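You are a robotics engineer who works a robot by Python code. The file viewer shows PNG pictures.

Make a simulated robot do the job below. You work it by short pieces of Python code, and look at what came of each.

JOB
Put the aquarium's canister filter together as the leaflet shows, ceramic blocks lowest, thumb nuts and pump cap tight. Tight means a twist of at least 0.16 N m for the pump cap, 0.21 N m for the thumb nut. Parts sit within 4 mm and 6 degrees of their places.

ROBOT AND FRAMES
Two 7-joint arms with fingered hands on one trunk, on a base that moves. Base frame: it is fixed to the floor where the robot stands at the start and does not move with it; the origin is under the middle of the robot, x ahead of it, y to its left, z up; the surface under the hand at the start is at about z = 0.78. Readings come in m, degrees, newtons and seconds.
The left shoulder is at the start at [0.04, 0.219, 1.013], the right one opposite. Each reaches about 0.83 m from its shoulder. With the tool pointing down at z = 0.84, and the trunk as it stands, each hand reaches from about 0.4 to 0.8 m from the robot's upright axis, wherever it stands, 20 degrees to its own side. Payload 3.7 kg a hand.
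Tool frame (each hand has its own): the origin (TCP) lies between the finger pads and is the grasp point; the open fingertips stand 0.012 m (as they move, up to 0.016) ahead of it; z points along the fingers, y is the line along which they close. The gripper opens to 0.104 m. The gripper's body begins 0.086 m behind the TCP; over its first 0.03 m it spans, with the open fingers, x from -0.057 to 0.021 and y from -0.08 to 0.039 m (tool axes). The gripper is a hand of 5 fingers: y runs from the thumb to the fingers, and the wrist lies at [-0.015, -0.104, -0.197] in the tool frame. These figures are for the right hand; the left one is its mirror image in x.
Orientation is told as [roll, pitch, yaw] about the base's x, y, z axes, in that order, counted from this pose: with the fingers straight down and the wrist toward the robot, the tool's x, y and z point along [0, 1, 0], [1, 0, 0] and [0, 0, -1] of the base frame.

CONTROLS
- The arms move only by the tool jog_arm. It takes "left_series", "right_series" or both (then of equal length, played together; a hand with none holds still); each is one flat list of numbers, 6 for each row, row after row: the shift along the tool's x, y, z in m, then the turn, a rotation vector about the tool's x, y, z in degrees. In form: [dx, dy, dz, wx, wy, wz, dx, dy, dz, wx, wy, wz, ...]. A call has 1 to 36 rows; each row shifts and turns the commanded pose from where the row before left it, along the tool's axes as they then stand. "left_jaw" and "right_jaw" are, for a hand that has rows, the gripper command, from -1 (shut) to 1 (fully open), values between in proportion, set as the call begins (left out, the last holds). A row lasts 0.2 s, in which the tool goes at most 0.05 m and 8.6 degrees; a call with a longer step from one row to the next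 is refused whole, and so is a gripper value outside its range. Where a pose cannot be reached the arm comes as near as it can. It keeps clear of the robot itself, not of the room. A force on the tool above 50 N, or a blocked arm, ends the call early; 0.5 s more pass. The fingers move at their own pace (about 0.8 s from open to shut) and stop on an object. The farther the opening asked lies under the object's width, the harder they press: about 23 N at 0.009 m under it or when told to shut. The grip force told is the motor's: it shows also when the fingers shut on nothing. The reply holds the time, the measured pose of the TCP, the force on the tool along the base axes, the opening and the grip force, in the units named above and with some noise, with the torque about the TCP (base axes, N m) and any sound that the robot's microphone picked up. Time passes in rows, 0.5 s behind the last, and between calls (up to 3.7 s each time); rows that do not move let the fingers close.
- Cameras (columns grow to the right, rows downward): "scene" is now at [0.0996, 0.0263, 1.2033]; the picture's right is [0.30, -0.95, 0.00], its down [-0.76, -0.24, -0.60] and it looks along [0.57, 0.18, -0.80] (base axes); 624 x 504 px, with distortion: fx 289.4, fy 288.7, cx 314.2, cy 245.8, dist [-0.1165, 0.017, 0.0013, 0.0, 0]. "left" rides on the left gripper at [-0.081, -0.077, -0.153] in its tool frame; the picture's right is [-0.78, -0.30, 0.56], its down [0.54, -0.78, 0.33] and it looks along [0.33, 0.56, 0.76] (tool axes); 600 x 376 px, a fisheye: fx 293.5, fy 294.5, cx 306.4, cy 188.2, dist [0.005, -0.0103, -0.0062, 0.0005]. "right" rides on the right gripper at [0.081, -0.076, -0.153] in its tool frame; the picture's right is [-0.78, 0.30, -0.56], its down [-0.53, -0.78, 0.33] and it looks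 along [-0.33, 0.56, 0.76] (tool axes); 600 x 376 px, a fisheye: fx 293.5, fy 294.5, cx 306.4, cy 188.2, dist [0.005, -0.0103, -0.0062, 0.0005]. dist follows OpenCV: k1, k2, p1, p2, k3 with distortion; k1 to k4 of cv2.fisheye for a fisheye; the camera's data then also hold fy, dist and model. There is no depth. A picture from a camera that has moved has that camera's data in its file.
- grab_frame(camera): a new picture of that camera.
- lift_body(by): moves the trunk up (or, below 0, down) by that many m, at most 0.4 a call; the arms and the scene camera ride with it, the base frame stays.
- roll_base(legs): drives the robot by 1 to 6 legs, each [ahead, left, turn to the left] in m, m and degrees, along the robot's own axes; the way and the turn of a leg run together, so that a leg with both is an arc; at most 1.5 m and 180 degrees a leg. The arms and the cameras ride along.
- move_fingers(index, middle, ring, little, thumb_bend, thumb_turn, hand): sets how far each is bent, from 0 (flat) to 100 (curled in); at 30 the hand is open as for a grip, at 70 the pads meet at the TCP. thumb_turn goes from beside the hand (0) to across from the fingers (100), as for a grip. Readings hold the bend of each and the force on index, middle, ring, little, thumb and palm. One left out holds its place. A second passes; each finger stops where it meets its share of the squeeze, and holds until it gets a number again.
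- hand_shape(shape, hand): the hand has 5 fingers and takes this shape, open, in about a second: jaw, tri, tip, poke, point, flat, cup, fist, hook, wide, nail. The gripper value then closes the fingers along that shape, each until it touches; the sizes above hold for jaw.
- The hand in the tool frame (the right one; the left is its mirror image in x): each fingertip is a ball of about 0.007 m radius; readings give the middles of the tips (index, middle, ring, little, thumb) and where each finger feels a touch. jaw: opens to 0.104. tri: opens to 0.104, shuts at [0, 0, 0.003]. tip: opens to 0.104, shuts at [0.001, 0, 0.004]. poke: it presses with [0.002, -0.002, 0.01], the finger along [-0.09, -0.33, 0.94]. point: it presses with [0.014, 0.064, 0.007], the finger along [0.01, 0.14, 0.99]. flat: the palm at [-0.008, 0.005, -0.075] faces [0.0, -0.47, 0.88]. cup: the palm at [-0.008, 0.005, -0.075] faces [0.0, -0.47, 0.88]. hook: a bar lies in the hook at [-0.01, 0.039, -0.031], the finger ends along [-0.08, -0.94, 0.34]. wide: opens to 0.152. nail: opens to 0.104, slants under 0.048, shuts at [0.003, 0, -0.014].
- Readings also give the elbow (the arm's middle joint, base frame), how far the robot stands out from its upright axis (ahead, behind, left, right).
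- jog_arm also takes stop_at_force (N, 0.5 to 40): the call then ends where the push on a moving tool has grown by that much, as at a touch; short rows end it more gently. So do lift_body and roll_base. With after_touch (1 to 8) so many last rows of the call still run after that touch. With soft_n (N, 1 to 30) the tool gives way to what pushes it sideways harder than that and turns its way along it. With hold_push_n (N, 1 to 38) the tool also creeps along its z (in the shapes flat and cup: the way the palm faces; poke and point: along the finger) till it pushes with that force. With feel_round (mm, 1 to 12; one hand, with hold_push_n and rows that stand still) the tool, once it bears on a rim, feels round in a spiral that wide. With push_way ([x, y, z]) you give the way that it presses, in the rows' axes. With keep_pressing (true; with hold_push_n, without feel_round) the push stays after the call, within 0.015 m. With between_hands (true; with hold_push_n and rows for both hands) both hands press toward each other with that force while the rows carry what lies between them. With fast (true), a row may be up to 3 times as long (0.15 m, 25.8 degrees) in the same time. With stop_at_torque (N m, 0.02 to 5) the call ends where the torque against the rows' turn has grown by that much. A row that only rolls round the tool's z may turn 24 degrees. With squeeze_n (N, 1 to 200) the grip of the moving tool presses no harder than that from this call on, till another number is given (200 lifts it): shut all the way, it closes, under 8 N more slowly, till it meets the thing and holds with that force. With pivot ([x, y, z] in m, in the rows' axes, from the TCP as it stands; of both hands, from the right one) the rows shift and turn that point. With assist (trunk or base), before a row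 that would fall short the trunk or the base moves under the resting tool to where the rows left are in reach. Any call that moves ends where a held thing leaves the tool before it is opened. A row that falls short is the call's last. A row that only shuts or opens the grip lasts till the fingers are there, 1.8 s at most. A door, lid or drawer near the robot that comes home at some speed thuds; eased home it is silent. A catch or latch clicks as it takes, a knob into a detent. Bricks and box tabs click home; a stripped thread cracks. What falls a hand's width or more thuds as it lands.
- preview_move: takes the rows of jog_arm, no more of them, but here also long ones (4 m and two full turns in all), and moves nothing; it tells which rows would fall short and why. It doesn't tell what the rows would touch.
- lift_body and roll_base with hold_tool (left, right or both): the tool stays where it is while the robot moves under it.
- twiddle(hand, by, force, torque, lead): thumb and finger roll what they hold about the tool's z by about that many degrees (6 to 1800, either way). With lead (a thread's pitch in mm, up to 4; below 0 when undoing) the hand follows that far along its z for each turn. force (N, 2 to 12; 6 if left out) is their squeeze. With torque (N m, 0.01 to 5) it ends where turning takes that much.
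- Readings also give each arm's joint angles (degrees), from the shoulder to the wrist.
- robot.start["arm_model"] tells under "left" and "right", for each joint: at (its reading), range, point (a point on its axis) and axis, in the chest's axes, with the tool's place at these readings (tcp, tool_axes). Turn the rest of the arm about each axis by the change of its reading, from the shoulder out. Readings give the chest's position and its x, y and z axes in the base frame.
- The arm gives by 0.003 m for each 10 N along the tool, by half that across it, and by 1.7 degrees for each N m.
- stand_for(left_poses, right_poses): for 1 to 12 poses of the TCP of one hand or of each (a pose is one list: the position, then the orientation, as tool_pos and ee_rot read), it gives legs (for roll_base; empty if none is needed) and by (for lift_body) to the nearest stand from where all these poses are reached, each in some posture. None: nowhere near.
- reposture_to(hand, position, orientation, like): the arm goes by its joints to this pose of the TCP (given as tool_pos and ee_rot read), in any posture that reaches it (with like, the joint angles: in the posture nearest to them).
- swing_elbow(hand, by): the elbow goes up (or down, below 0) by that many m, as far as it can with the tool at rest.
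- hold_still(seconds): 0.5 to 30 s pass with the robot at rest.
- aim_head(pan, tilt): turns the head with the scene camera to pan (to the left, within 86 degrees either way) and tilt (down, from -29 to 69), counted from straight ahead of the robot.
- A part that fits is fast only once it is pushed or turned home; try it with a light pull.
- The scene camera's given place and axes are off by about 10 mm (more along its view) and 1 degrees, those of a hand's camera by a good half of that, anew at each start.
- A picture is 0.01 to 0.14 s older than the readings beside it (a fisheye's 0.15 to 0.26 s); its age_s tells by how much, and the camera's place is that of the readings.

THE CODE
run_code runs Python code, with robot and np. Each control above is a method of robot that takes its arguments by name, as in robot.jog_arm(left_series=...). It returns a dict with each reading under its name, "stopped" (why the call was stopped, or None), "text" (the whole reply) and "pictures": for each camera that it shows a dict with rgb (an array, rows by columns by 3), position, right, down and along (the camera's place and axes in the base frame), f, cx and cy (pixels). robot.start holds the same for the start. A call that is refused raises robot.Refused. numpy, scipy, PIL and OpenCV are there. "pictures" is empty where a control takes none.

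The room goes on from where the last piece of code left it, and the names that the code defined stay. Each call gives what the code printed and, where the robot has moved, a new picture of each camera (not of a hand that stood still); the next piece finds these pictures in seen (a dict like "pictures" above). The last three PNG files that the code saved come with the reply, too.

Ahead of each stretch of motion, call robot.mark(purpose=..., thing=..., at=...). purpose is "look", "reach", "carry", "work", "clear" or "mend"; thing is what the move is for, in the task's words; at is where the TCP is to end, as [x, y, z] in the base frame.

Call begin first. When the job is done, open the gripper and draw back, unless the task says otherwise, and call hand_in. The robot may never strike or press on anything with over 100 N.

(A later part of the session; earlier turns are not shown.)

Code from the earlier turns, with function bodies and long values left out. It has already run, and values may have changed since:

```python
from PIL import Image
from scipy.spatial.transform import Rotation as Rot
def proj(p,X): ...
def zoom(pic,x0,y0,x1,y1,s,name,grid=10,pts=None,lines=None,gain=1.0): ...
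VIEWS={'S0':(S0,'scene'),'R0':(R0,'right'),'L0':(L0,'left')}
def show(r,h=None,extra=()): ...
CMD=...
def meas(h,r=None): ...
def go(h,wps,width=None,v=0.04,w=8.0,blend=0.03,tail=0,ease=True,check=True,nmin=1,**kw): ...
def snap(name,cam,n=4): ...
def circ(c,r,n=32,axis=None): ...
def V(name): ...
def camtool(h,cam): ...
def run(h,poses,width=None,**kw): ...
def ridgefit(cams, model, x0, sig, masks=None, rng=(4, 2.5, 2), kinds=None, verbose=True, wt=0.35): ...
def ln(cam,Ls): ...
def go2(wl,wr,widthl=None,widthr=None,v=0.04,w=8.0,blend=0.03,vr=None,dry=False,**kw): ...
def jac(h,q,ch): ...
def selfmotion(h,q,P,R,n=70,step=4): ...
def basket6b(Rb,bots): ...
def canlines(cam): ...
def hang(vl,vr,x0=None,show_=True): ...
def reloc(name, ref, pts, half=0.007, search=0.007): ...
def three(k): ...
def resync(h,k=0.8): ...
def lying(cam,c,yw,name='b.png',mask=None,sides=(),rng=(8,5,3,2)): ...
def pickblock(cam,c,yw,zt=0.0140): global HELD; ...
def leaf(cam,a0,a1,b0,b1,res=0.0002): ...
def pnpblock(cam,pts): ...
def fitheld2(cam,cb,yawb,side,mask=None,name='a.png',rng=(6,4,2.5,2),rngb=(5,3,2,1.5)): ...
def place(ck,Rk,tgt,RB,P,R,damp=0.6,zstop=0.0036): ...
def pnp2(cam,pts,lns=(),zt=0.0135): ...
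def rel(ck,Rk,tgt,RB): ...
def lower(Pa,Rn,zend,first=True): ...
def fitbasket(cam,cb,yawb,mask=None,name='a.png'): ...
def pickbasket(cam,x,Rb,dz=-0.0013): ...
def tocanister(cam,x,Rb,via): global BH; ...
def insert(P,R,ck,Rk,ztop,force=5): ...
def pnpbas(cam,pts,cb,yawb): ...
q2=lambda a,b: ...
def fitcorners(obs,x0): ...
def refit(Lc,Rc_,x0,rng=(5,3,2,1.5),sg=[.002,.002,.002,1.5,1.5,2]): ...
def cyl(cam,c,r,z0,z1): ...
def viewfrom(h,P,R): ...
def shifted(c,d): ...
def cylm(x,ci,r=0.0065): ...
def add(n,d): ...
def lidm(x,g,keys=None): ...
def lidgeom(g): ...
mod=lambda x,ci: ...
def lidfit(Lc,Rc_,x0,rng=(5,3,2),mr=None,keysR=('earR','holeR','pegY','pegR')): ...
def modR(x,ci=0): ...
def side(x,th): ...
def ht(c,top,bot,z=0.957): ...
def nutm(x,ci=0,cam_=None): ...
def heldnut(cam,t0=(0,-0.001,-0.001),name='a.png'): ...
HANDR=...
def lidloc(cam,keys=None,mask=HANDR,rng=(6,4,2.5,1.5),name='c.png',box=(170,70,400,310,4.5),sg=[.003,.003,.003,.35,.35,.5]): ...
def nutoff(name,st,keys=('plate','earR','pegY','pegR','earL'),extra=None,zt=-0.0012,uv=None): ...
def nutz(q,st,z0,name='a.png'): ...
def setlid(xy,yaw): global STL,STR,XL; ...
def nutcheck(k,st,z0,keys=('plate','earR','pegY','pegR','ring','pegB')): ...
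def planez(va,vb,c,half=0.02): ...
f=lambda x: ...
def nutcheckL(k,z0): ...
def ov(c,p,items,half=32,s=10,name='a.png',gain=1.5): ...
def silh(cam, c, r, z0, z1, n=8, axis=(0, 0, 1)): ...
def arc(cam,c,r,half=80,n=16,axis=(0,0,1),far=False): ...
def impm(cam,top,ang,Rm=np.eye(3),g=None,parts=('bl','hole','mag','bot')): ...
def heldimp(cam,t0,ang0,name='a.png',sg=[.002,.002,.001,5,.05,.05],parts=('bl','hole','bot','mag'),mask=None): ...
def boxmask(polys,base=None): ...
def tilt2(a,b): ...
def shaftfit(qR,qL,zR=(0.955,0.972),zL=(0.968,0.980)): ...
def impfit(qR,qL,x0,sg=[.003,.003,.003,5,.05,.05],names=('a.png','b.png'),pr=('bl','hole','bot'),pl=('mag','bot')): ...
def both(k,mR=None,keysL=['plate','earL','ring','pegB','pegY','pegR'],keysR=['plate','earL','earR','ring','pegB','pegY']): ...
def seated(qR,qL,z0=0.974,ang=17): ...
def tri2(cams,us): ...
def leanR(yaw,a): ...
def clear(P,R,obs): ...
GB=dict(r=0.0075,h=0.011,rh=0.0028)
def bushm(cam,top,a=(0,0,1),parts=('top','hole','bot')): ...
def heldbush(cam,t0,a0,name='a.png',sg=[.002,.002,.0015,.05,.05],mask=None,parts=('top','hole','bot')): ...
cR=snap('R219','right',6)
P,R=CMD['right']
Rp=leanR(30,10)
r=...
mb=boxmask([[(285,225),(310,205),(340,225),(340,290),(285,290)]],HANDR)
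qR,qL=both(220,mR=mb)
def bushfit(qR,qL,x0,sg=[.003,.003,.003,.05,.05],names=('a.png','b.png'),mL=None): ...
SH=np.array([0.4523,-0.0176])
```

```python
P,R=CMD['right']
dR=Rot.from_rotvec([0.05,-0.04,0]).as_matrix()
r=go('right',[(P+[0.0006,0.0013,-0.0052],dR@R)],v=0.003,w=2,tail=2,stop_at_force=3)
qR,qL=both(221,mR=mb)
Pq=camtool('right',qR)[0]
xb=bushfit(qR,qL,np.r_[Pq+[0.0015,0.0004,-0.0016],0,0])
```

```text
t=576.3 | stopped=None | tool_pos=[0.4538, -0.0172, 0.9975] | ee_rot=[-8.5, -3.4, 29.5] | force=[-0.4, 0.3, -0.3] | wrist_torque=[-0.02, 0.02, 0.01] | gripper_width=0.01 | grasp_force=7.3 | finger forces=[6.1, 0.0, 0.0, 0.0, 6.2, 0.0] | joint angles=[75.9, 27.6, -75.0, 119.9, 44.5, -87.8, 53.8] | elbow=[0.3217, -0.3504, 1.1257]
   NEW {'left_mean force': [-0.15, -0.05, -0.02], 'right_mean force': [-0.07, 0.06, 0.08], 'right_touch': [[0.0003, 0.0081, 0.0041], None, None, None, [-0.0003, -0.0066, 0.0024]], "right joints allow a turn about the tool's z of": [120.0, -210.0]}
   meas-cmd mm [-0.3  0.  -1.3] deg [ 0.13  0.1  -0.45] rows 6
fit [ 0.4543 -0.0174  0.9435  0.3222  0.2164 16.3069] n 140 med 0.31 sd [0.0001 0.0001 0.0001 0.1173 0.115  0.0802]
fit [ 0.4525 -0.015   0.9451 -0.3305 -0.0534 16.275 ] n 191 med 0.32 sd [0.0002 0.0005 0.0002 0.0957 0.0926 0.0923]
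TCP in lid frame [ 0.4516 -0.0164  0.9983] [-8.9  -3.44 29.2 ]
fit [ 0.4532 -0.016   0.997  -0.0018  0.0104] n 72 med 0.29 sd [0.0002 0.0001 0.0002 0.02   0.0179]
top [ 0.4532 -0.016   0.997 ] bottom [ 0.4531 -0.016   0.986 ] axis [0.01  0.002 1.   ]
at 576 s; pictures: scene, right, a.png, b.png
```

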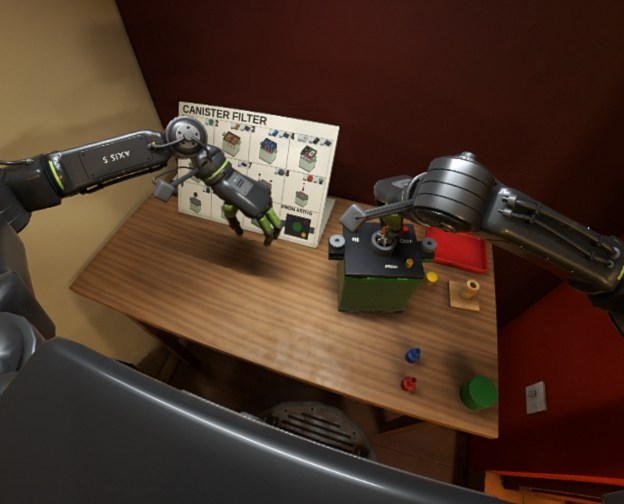

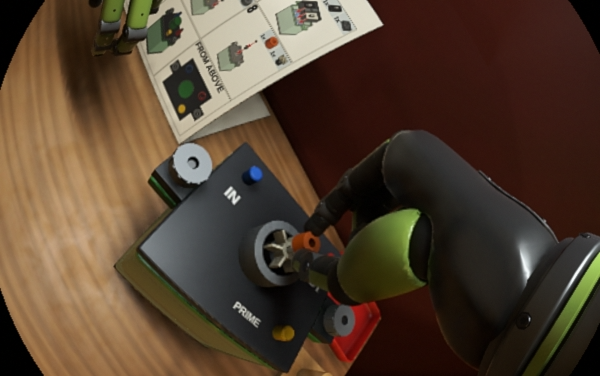

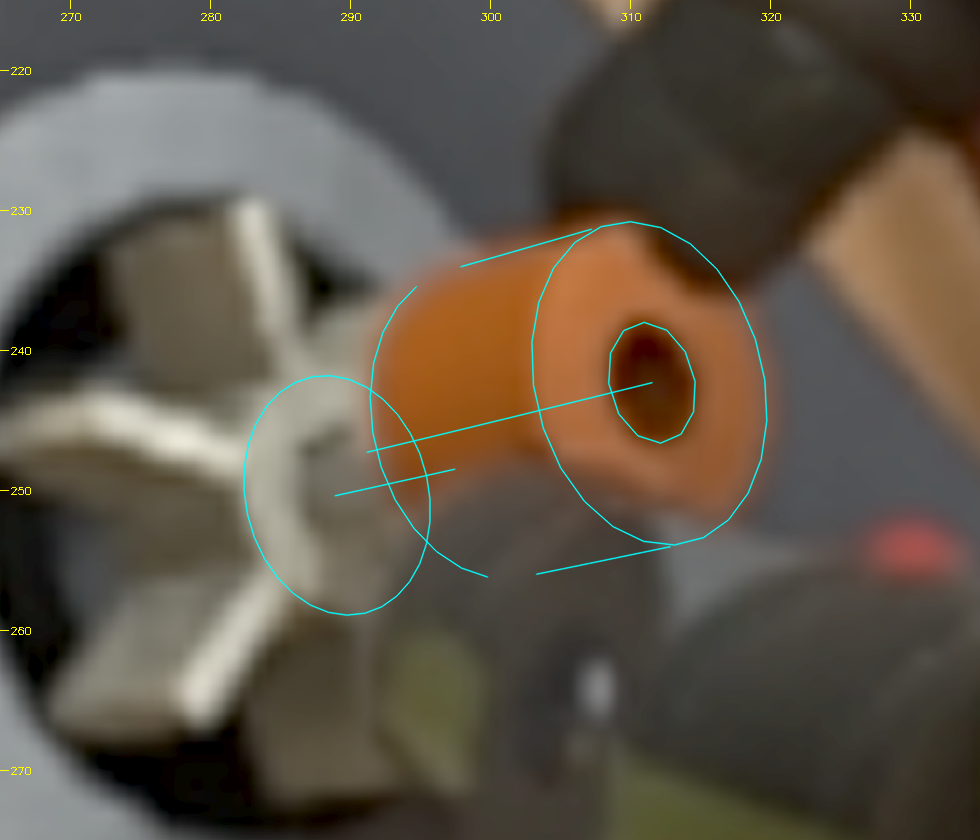

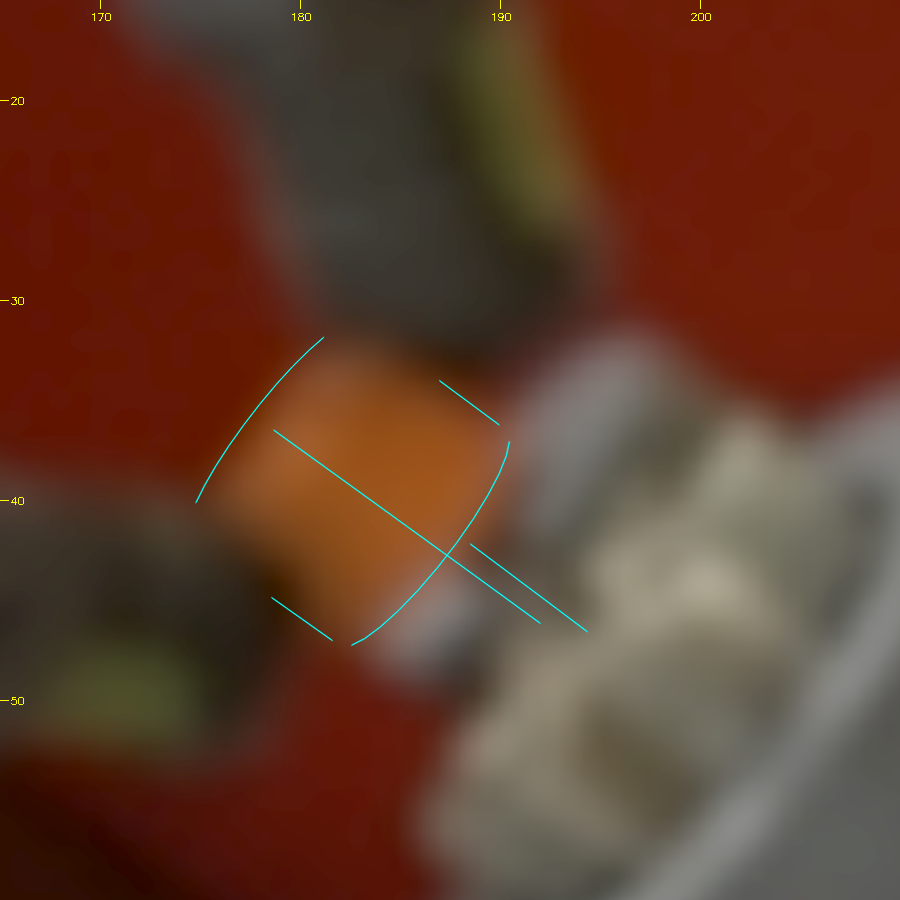

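```python
P,R=CMD['right']
r=run('right',[(P+[-0.0007,-0.0014,-0.0015],R)]*2,stop_at_force=3)
qR,qL=both(222,mR=mb)
Pq=camtool('right',qR)[0]
xb=bushfit(qR,qL,np.r_[Pq+[0.0015,0.0004,-0.0014],0,0])
```

```text
t=576.9 | stopped=None | tool_pos=[0.4536, -0.019, 0.998] | ee_rot=[-8.5, -3.2, 29.5] | force=[0.0, 0.1, -0.2] | wrist_torque=[0.03, -0.01, 0.0] | gripper_width=0.01 | grasp_force=7.4 | finger forces=[6.2, 0.1, 0.1, 0.1, 6.2, 0.0] | joint angles=[75.6, 28.0, -75.1, 120.2, 44.3, -87.6, 53.8] | elbow=[0.3193, -0.3496, 1.1249]
   NEW {'right_touch': [[0.0002, 0.0081, 0.0041], None, None, None, [0.0004, -0.0062, 0.0034]], "right joints allow a turn about the tool's z of": [120.0, -210.0]}
   meas-end mm [ 0.2 -0.4  0.7] deg [ 0.03  0.27 -0.45] rows 2
fit [ 0.4533 -0.0198  0.9415  0.1356  0.2001 16.2802] n 140 med 0.38 sd [0.0001 0.0001 0.0001 0.1322 0.1153 0.0858]
fit [ 0.4525 -0.0153  0.9451 -0.3462 -0.0764 16.2845] n 191 med 0.28 sd [0.0002 0.0004 0.0002 0.0962 0.0935 0.0852]
TCP in lid frame [ 0.4511 -0.0173  0.9974] [-8.79 -3.46 29.19]
fit [ 0.4528 -0.0169  0.996  -0.0185  0.0158] n 71 med 0.23 sd [0.0002 0.0001 0.0002 0.0149 0.016 ]
top [ 0.4528 -0.0169  0.996 ] bottom [ 0.4526 -0.0171  0.985 ] axis [0.016 0.018 1.   ]
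at 577 s; pictures: scene, a.png, b.png
```

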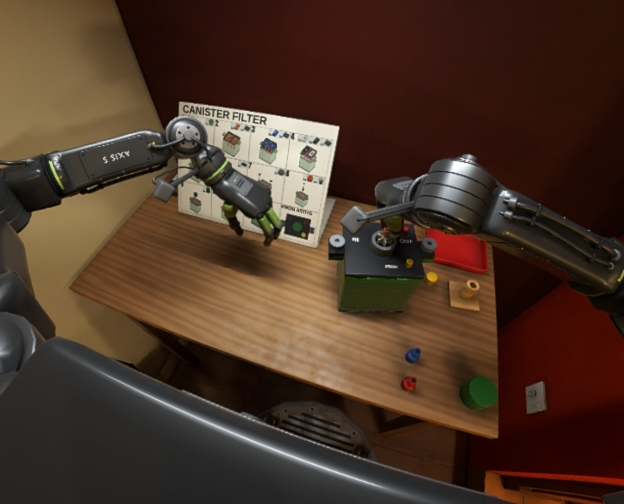

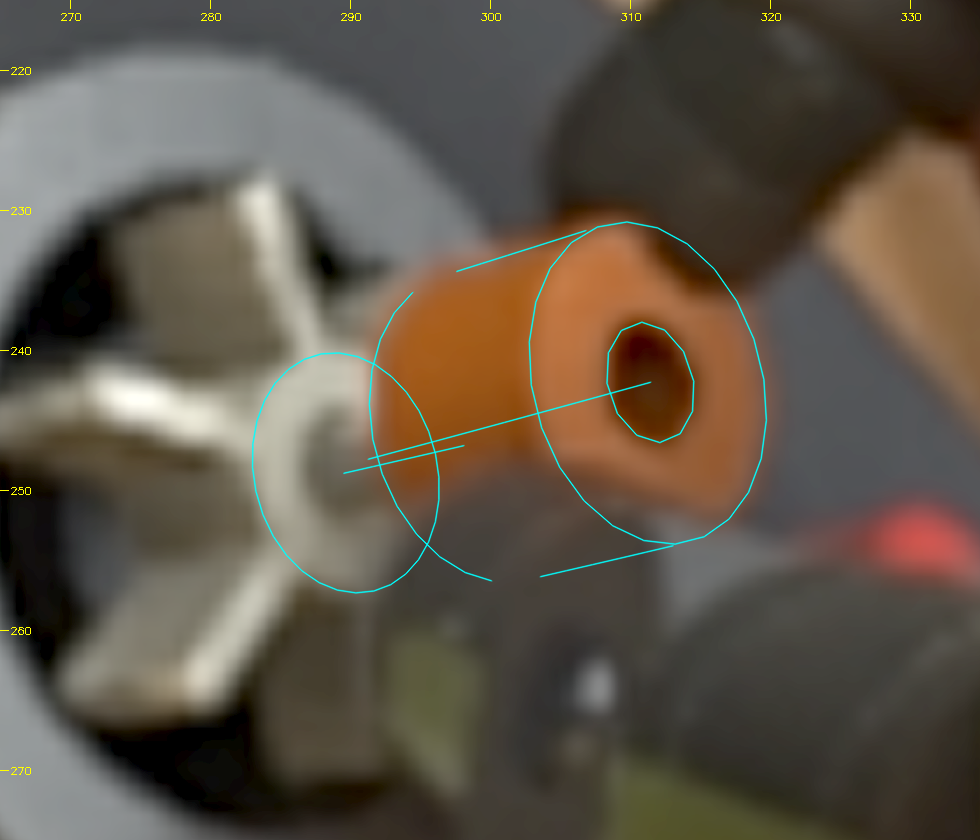

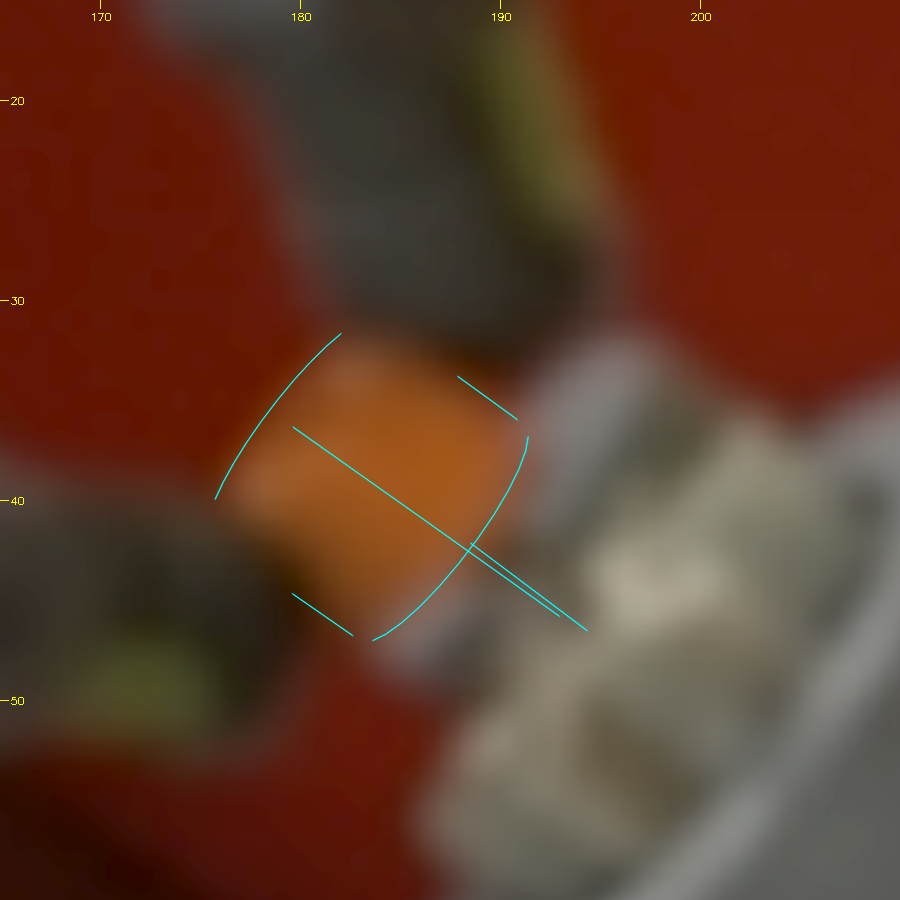

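```python
P,R=CMD['right']
P1=P+[-0.0002,-0.0003,0]
r=run('right',[(P1+[0,0,-0.0015*k],R) for k in range(1,9)],stop_at_force=3)
print(r['right_fingertips'])
qR,qL=both(223,mR=mb)
Pq=camtool('right',qR)[0]
xb=bushfit(qR,qL,np.r_[Pq+[0.0015,0.0004,-0.0014],0,0])
```

```text
t=579.3 | stopped=stopped in row 8 (right hand): the force on the tool changed by as much as was asked; the commanded pose now lies on the row's line, as far along as the tool got | tool_pos=[0.4531, -0.0196, 0.9864] | ee_rot=[-8.4, -3.4, 29.5] | force=[-0.2, -0.4, 0.9] | wrist_torque=[0.0, -0.03, -0.03] | gripper_width=0.0102 | grasp_force=7.2 | finger forces=[6.5, 0.0, 0.0, 0.1, 6.6, 0.0] | joint angles=[75.5, 28.3, -76.8, 120.1, 43.4, -86.3, 54.6] | elbow=[0.3233, -0.352, 1.1228]
   NEW {'right_touch': [[-0.0001, 0.0076, 0.004], None, None, None, [0.001, -0.0056, 0.0032]], "right joints allow a turn about the tool's z of": [120.0, -210.0], 'stopped in row 8 (right hand)': "the force on the tool changed by as much as was asked; the commanded pose now lies on the row's line, as far along as the tool got"}
   meas-end mm [-0.1 -0.7  1.1] deg [ 0.22  0.15 -0.44] rows 8
[[0.0006, 0.0133, 0.0046], [-0.008, -0.0026, -0.0581], [-0.0246, -0.0037, -0.0655], [-0.0371, -0.0057, -0.0697], [-0.0004, -0.0108, 0.003]]
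fit [ 0.454  -0.0186  0.9423  0.21    0.2697 16.2036] n 131 med 0.25 sd [0.0001 0.0001 0.0001 0.1185 0.1063 0.0819]
fit [ 0.4525 -0.0156  0.945  -0.3706 -0.1333 16.2301] n 189 med 0.3 sd [0.0002 0.0004 0.0002 0.0912 0.0926 0.0854]
TCP in lid frame [ 0.4512 -0.0183  0.9867] [-8.88 -3.54 29.26]
fit [ 0.452  -0.0173  0.9863 -0.0139  0.0084] n 71 med 0.27 sd [0.0002 0.0001 0.0002 0.019  0.0167]
top [ 0.452  -0.0173  0.9863] bottom [ 0.452  -0.0174  0.9753] axis [0.008 0.014 1.   ]
at 579 s; pictures: scene, right, a.png, b.png
```

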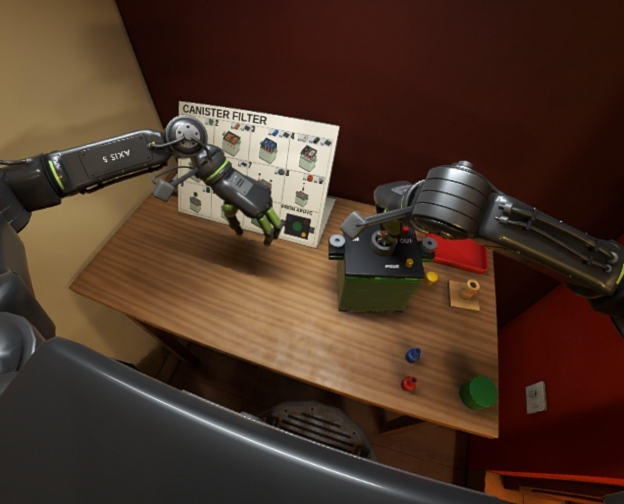

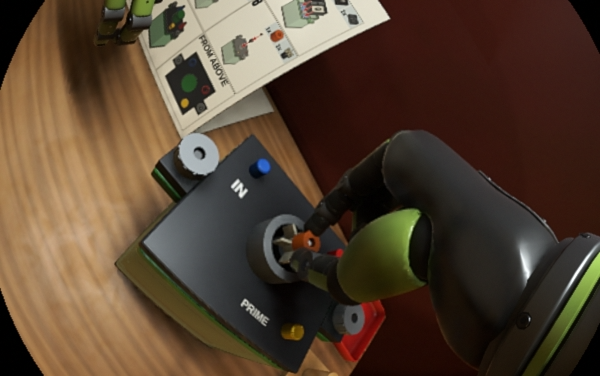

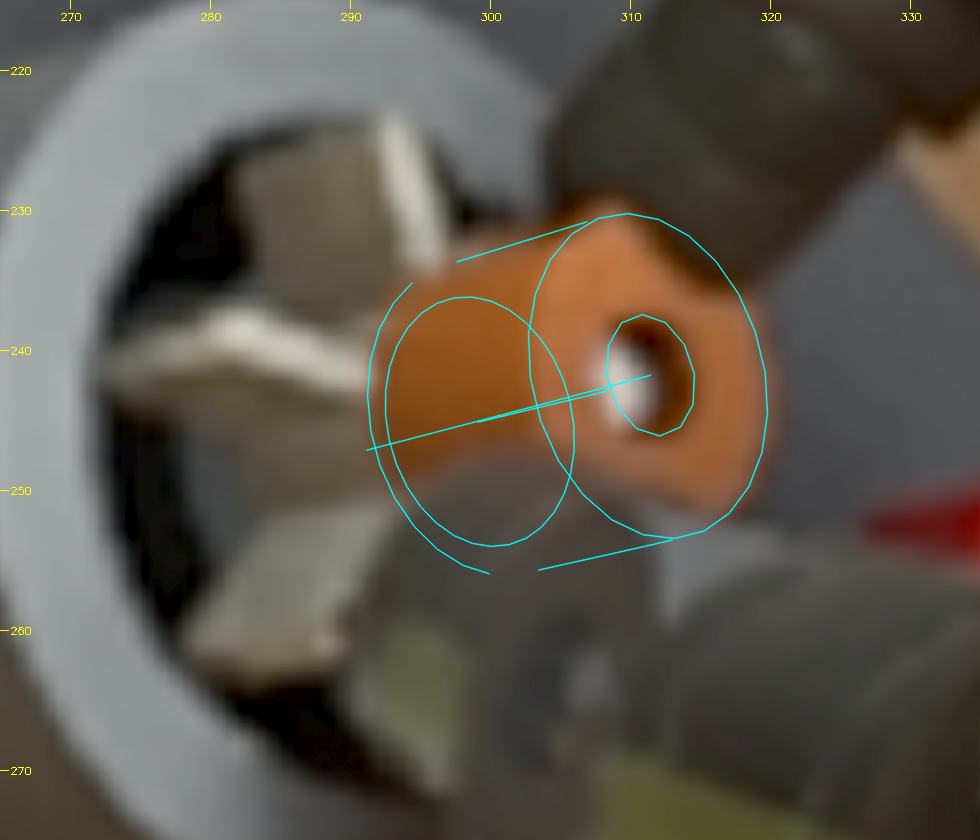

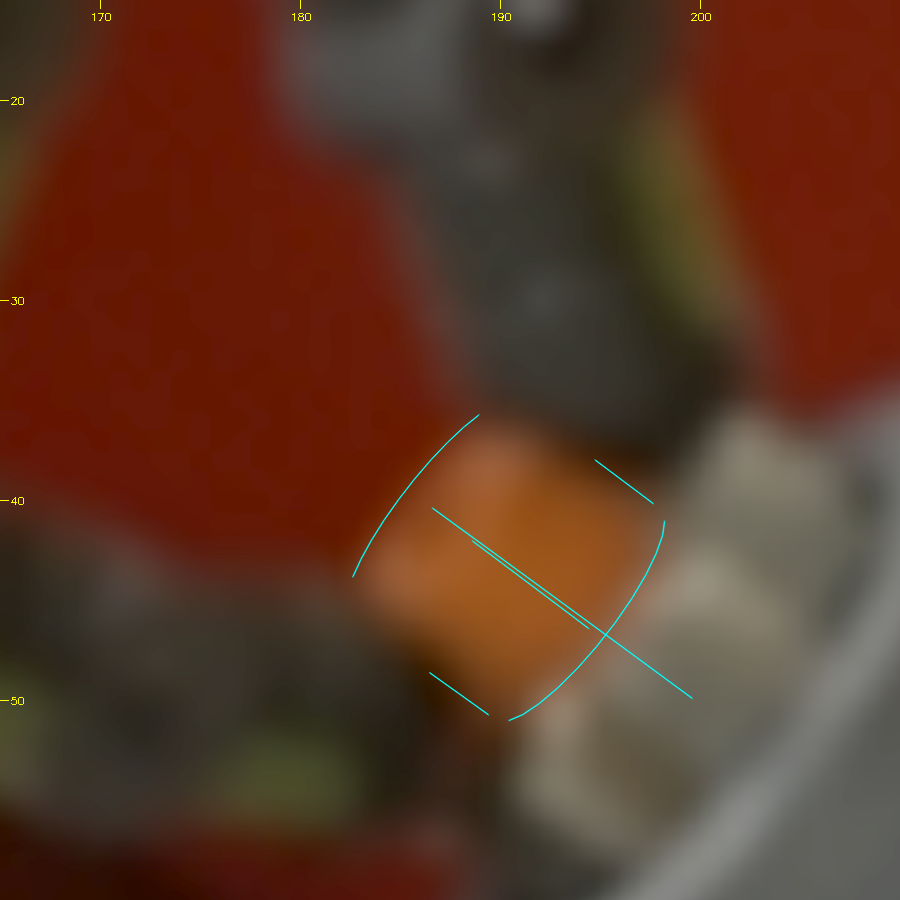

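```python
best=[]
for n,(p,cam) in VIEWS.items():
    c=V(n); q=np.array([0.55,0.18,0.87]); u=proj(c,np.array([q]))[0]; d=np.linalg.norm(c['position']-q)
    H,W=p['rgb'].shape[:2]
    if 30<u[0]<W-30 and 30<u[1]<H-30 and (q-c['position'])@c['along']>0: best.append((round(d,3),n,u.round()))
print(sorted(best,key=lambda t:t[0])[:15])
```

```text
[(np.float64(0.233), 'L25', array([155., 268.])), (np.float64(0.246), 'L23', array([190., 271.])), (np.float64(0.249), 'L24', array([190., 272.])), (np.float64(0.252), 'L22', array([195., 269.])), (np.float64(0.253), 'L30', array([147., 214.])), (np.float64(0.261), 'L29', array([165., 227.])), (np.float64(0.293), 'R84', array([210., 130.])), (np.float64(0.294), 'R83', array([211., 131.])), (np.float64(0.294), 'R85', array([212., 129.])), (np.float64(0.312), 'R86', array([257., 146.])), (np.float64(0.312), 'L213', array([226., 265.])), (np.float64(0.313), 'L70', array([226., 265.])), (np.float64(0.313), 'L71', array([226., 265.])), (np.float64(0.313), 'L72', array([226., 265.])), (np.float64(0.313), 'L74', array([226., 265.]))]
at 579 s; pictures: none, as the robot has not moved
```

```python
ims=[]
for n in ['L23','L29','R84','R85']:
    ims.append(VIEWS[n][0]['rgb'])
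Image.fromarray(np.vstack([np.hstack(ims[:2]),np.hstack(ims[2:])])).resize((1500,940),Image.LANCZOS).save('a.png')
```

```text
at 579 s; pictures: a.png
```

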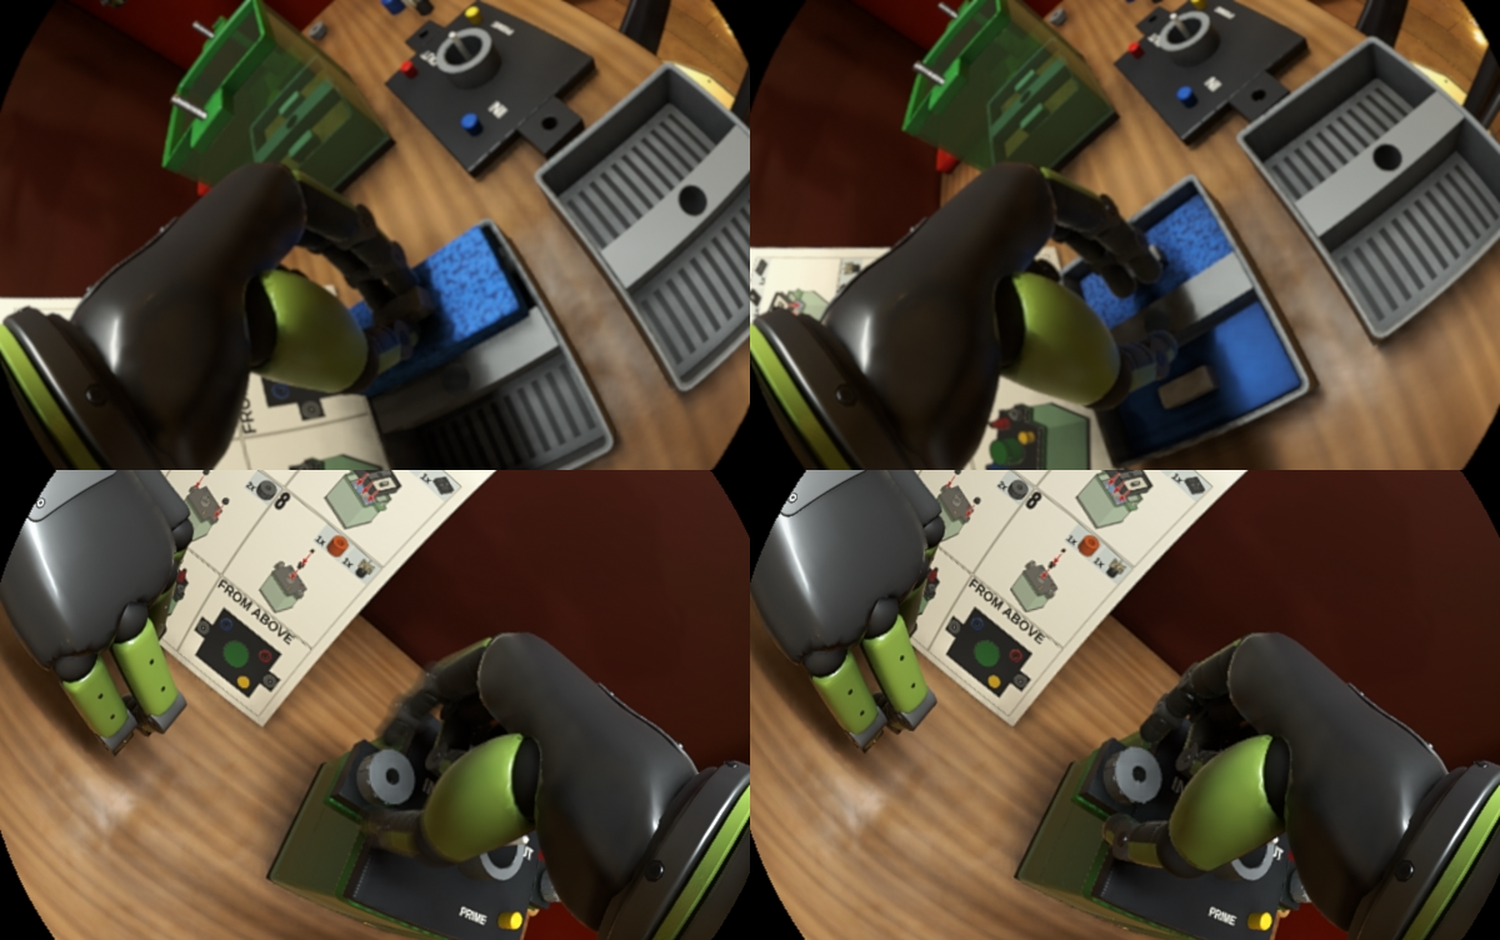

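```python
robot.mark(purpose='work',thing='orange bush',at=[0.4523,-0.0177,0.985])
P,R=meas('right'); R=CMD['right'][1]
down=[float(v) for v in R.T@np.array([0,0,-1.0])]
r=robot.jog_arm(right_series=[0.]*6*5,hold_push_n=6,push_way=down); show(r,'right',['right_fingertips'])
CMD['right']=meas('right',r)
qR,qL=both(224,mR=mb)
Pq=camtool('right',qR)[0]
xb=bushfit(qR,qL,np.r_[0.4522,-0.0175,0.9855,0,0])
```

```text
t=580.5 | stopped=None | tool_pos=[0.4531, -0.0182, 0.9851] | ee_rot=[-8.4, -3.5, 29.5] | force=[0.2, 0.3, 4.8] | wrist_torque=[0.0, -0.02, -0.02] | gripper_width=0.0105 | grasp_force=6.6 | finger forces=[7.1, 0.0, 0.0, 0.1, 7.2, 0.0] | joint angles=[75.3, 28.3, -76.9, 120.1, 43.1, -86.1, 54.7] | elbow=[0.3212, -0.3525, 1.1208] | fingertips=[[0.0006, 0.0133, 0.0046], [-0.008, -0.0026, -0.0581], [-0.0246, -0.0037, -0.0655], [-0.0371, -0.0057, -0.0697], [-0.0007, -0.0109, 0.0013]]
   NEW {'left_mean force': [-0.17, -0.09, 0.0], 'right_mean force': [-0.15, 0.04, 4.43], 'right_touch': [[0.0, 0.0081, 0.0043], None, None, None, [0.0002, -0.0055, 0.0033]], "right joints allow a turn about the tool's z of": [120.0, -210.0]}
fit [ 0.4541 -0.0176  0.942   0.1288  0.2378 16.3402] n 129 med 0.3 sd [0.0001 0.0001 0.0001 0.1173 0.1092 0.0861]
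fit [ 0.4524 -0.0152  0.9451 -0.3831 -0.1296 16.2113] n 192 med 0.27 sd [0.0002 0.0004 0.0002 0.091  0.0904 0.083 ]
TCP in lid frame [ 0.4509 -0.0182  0.9856] [-8.81 -3.63 29.16]
fit [ 0.4522 -0.0174  0.9861 -0.019  -0.0158] n 69 med 0.31 sd [0.0002 0.0001 0.0002 0.02   0.0199]
top [ 0.4522 -0.0174  0.9861] bottom [ 0.4523 -0.0176  0.9751] axis [-0.016  0.019  1.   ]
at 581 s; pictures: scene, a.png, b.png
```

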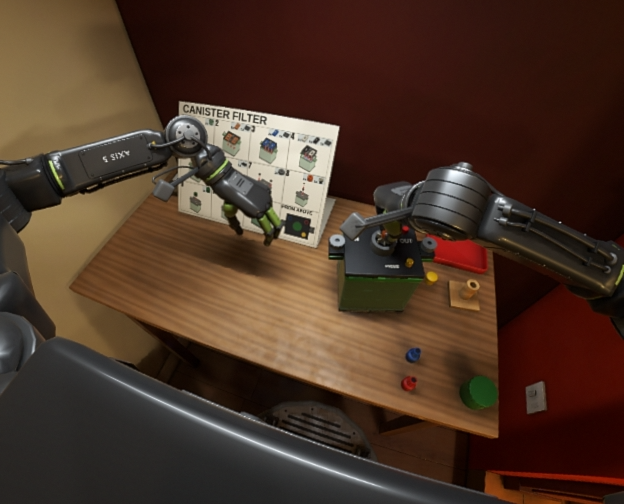

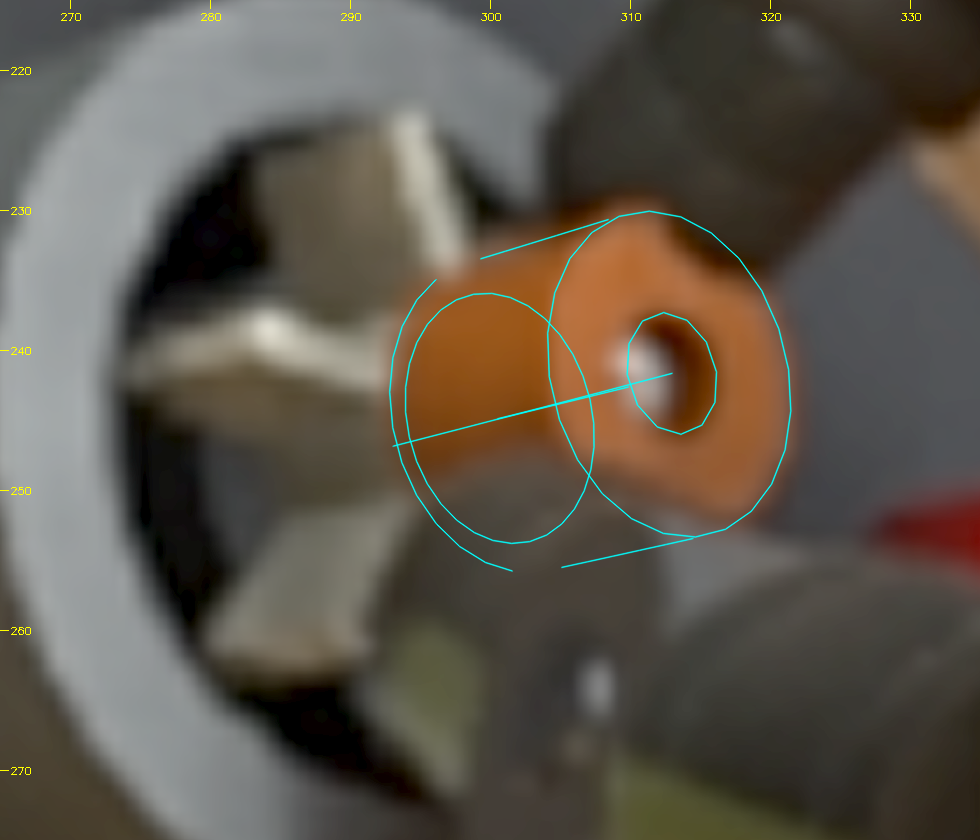

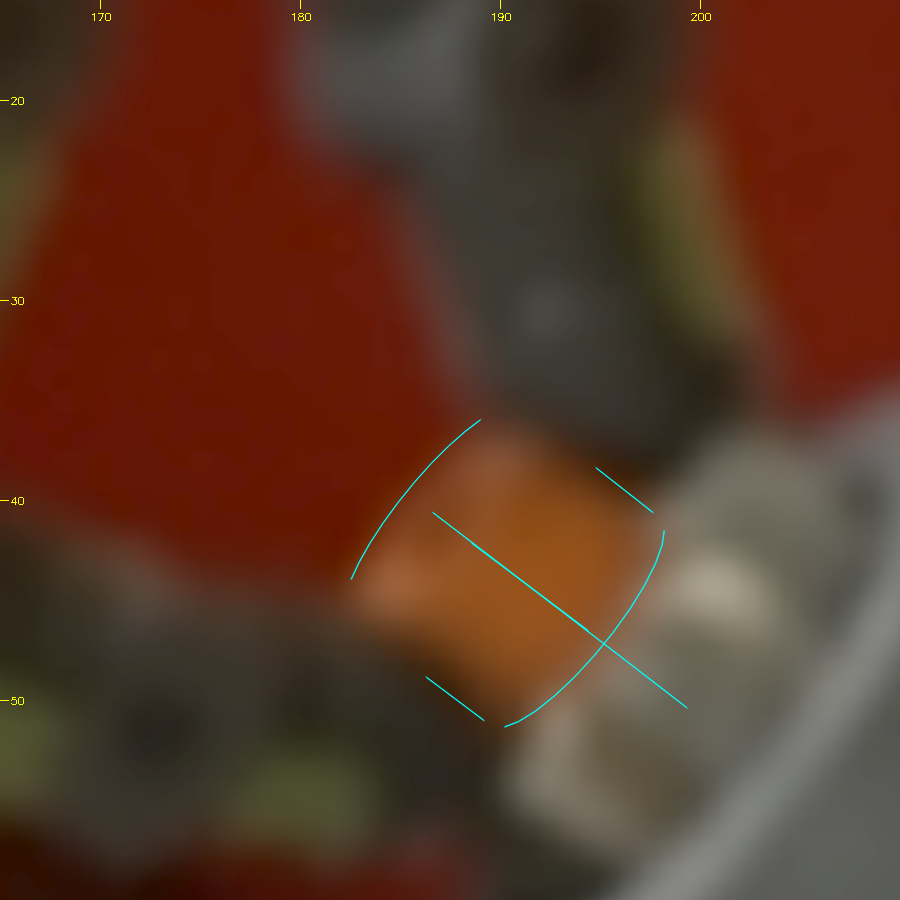

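```python
r=robot.jog_arm(right_series=[0.]*6*7,right_jaw=-1,squeeze_n=13,hold_push_n=12,push_way=down); show(r,'right',['right_fingertips'])
CMD['right']=meas('right',r)
print([l for l in r['text'].split('\n') if 'sound' in l.lower() or 'click' in l.lower()])
qR,qL=both(225,mR=mb)
xb=bushfit(qR,qL,np.r_[0.4522,-0.0175,0.9855,0,0])
```

```text
t=582.1 | stopped=None | tool_pos=[0.453, -0.0191, 0.985] | ee_rot=[-8.6, -4.0, 29.5] | force=[0.7, 0.6, 11.5] | wrist_torque=[0.07, -0.06, 0.01] | gripper_width=0.0102 | grasp_force=13.1 | finger forces=[17.3, 0.0, 0.1, 0.0, 12.9, 0.1] | joint angles=[75.0, 28.4, -76.9, 120.2, 42.5, -85.7, 54.7] | elbow=[0.3181, -0.3522, 1.1189] | fingertips=[[0.0004, 0.0119, 0.0049], [-0.0087, -0.0027, -0.0587], [-0.0246, -0.0037, -0.0655], [-0.0371, -0.0057, -0.0697], [-0.0007, -0.0109, 0.0013]]
   NEW {'left_mean force': [-0.06, 0.28, 0.09], 'right_mean force': [-0.17, 0.35, 10.33], 'right_touch': [[-0.0012, 0.0093, 0.0065], None, None, None, [-0.0001, -0.0062, 0.0033]], "right joints allow a turn about the tool's z of": [120.0, -210.0]}
[]
fit [ 0.4526 -0.0191  0.9441  0.1585  0.388  16.285 ] n 127 med 0.29 sd [0.0001 0.0001 0.0001 0.1174 0.106  0.0846]
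fit [ 0.4525 -0.0156  0.9451 -0.3907 -0.1201 16.1534] n 192 med 0.29 sd [0.0002 0.0005 0.0002 0.0932 0.0935 0.0795]
TCP in lid frame [ 0.4513 -0.0176  0.9846] [-8.95 -4.18 29.31]
fit [ 0.4524 -0.0171  0.9861 -0.0328 -0.0063] n 69 med 0.35 sd [0.0002 0.0001 0.0002 0.0171 0.0188]
top [ 0.4524 -0.0171  0.9861] bottom [ 0.4525 -0.0175  0.9751] axis [-0.006  0.033  0.999]
at 582 s; pictures: scene, a.png, b.png
```

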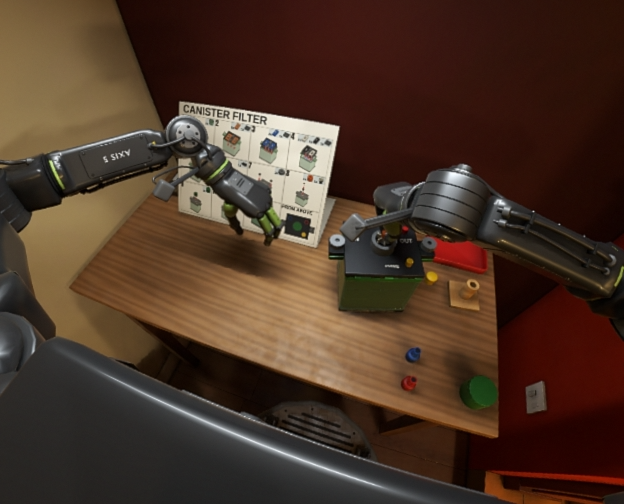

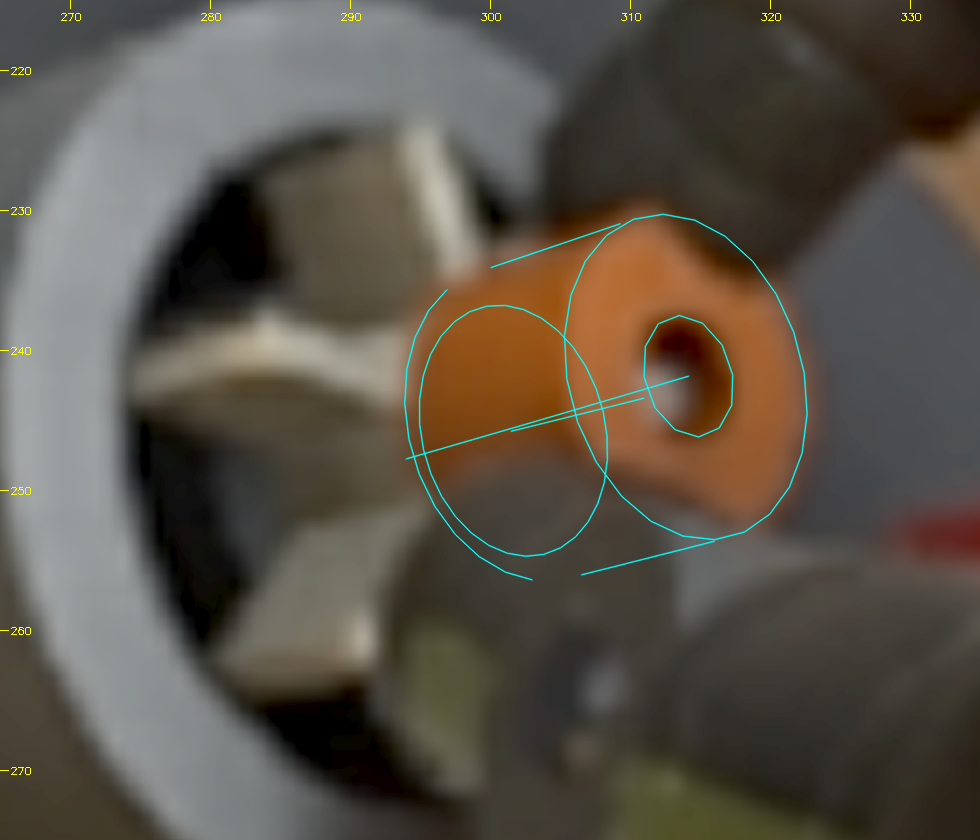

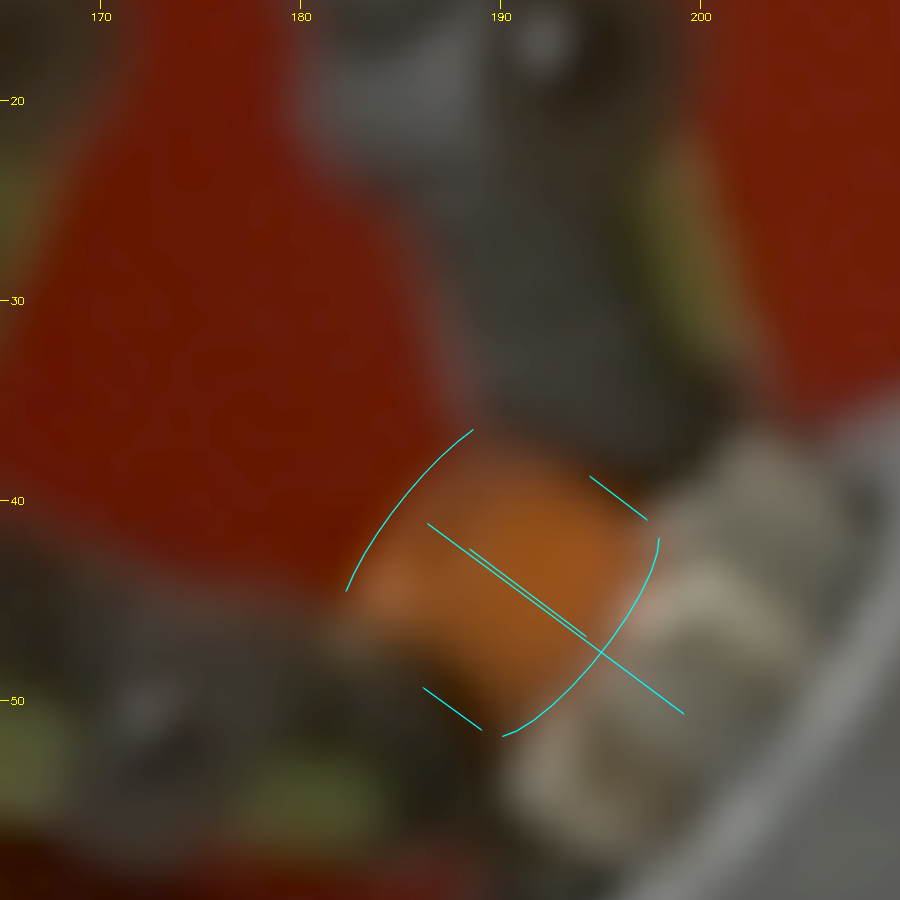

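```python
robot.mark(purpose='clear',thing='orange bush',at=[0.4523,-0.0177,1.02])
P,R=CMD['right']
r=run('right',[(P+[0,0,0.0015],R),(P+[0,0,0.003],R)])
r=run('right',[(P+[0,0,0.003],R),(P+[0,0,0.004],R),(P+[0,0,0.008],R),(P+[0,0,0.018],R),(P+[0,0,0.03],R),(P+[0,0,0.036],R)],width=0.04)
qR,qL=both(226,mR=HANDR)
x=ridgefit([qR,qL],lambda x,ci:bushm((qR,qL)[ci],x,parts=(('top','hole','bot'),('bot','side'))[ci]),[0.4523,-0.0176,0.986],[.002,.002,.002],[HANDR,None],rng=(3,2,1.5))
zoom(qR,230,195,330,290,10,'a.png',10,gain=1.6,lines=ln(qR,bushm(qR,x)))
zoom(qL,165,15,235,80,14,'b.png',10,gain=1.5,lines=ln(qL,bushm(qL,x,parts=('top','bot'))))
```

```text
t=582.8 | stopped=None | tool_pos=[0.4534, -0.0193, 0.9853] | ee_rot=[-8.5, -3.7, 29.5] | force=[0.0, 0.4, 6.3] | wrist_torque=[-0.02, -0.01, 0.0] | gripper_width=0.0095 | grasp_force=13.4 | finger forces=[13.9, 0.0, 0.0, 0.0, 12.6, 0.1] | joint angles=[75.1, 28.4, -76.8, 120.1, 42.9, -85.9, 54.5] | elbow=[0.3181, -0.3522, 1.1189]
   NEW {'right_touch': [[0.0003, 0.0074, 0.004], None, None, None, [0.0004, -0.0056, 0.0038]], "right joints allow a turn about the tool's z of": [120.0, -210.0]}
   meas-end mm [ 0.4 -0.2 -2.7] deg [-0.06  0.31  0.01] rows 2
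t=586.0 | stopped=None | tool_pos=[0.4528, -0.0193, 1.0147] | ee_rot=[-8.4, -3.0, 29.4] | force=[-0.5, -0.2, -0.1] | wrist_torque=[0.0, 0.0, 0.02] | gripper_width=0.0391 | grasp_force=0.1 | finger forces=[0.0, 0.0, 0.0, 0.0, 0.0, 0.1] | joint angles=[78.1, 27.6, -73.7, 119.9, 47.8, -89.0, 53.5] | elbow=[0.3266, -0.3488, 1.1343]
   NEW {"right joints allow a turn about the tool's z of": [120.0, -210.0]}
   meas-end mm [-0.2 -0.2 -6.3] deg [-0.32  0.97 -0.09] rows 6
fit [ 0.4533 -0.0179  0.9477  0.2196  0.233  16.1862] n 152 med 0.25 sd [0.0001 0.0001 0.0002 0.1115 0.1149 0.077 ]
fit [ 0.4525 -0.0151  0.9452 -0.3603 -0.042  16.2575] n 191 med 0.27 sd [0.0002 0.0005 0.0002 0.094  0.0923 0.0881]
TCP in lid frame [ 0.4506 -0.0186  1.0103] [-8.7  -3.17 29.31]
fit [ 0.453  -0.0177  0.9863] n 41 med 0.25 sd [0.0001 0.0002 0.0002]
at 586 s; pictures: scene, right, a.png, b.png
```

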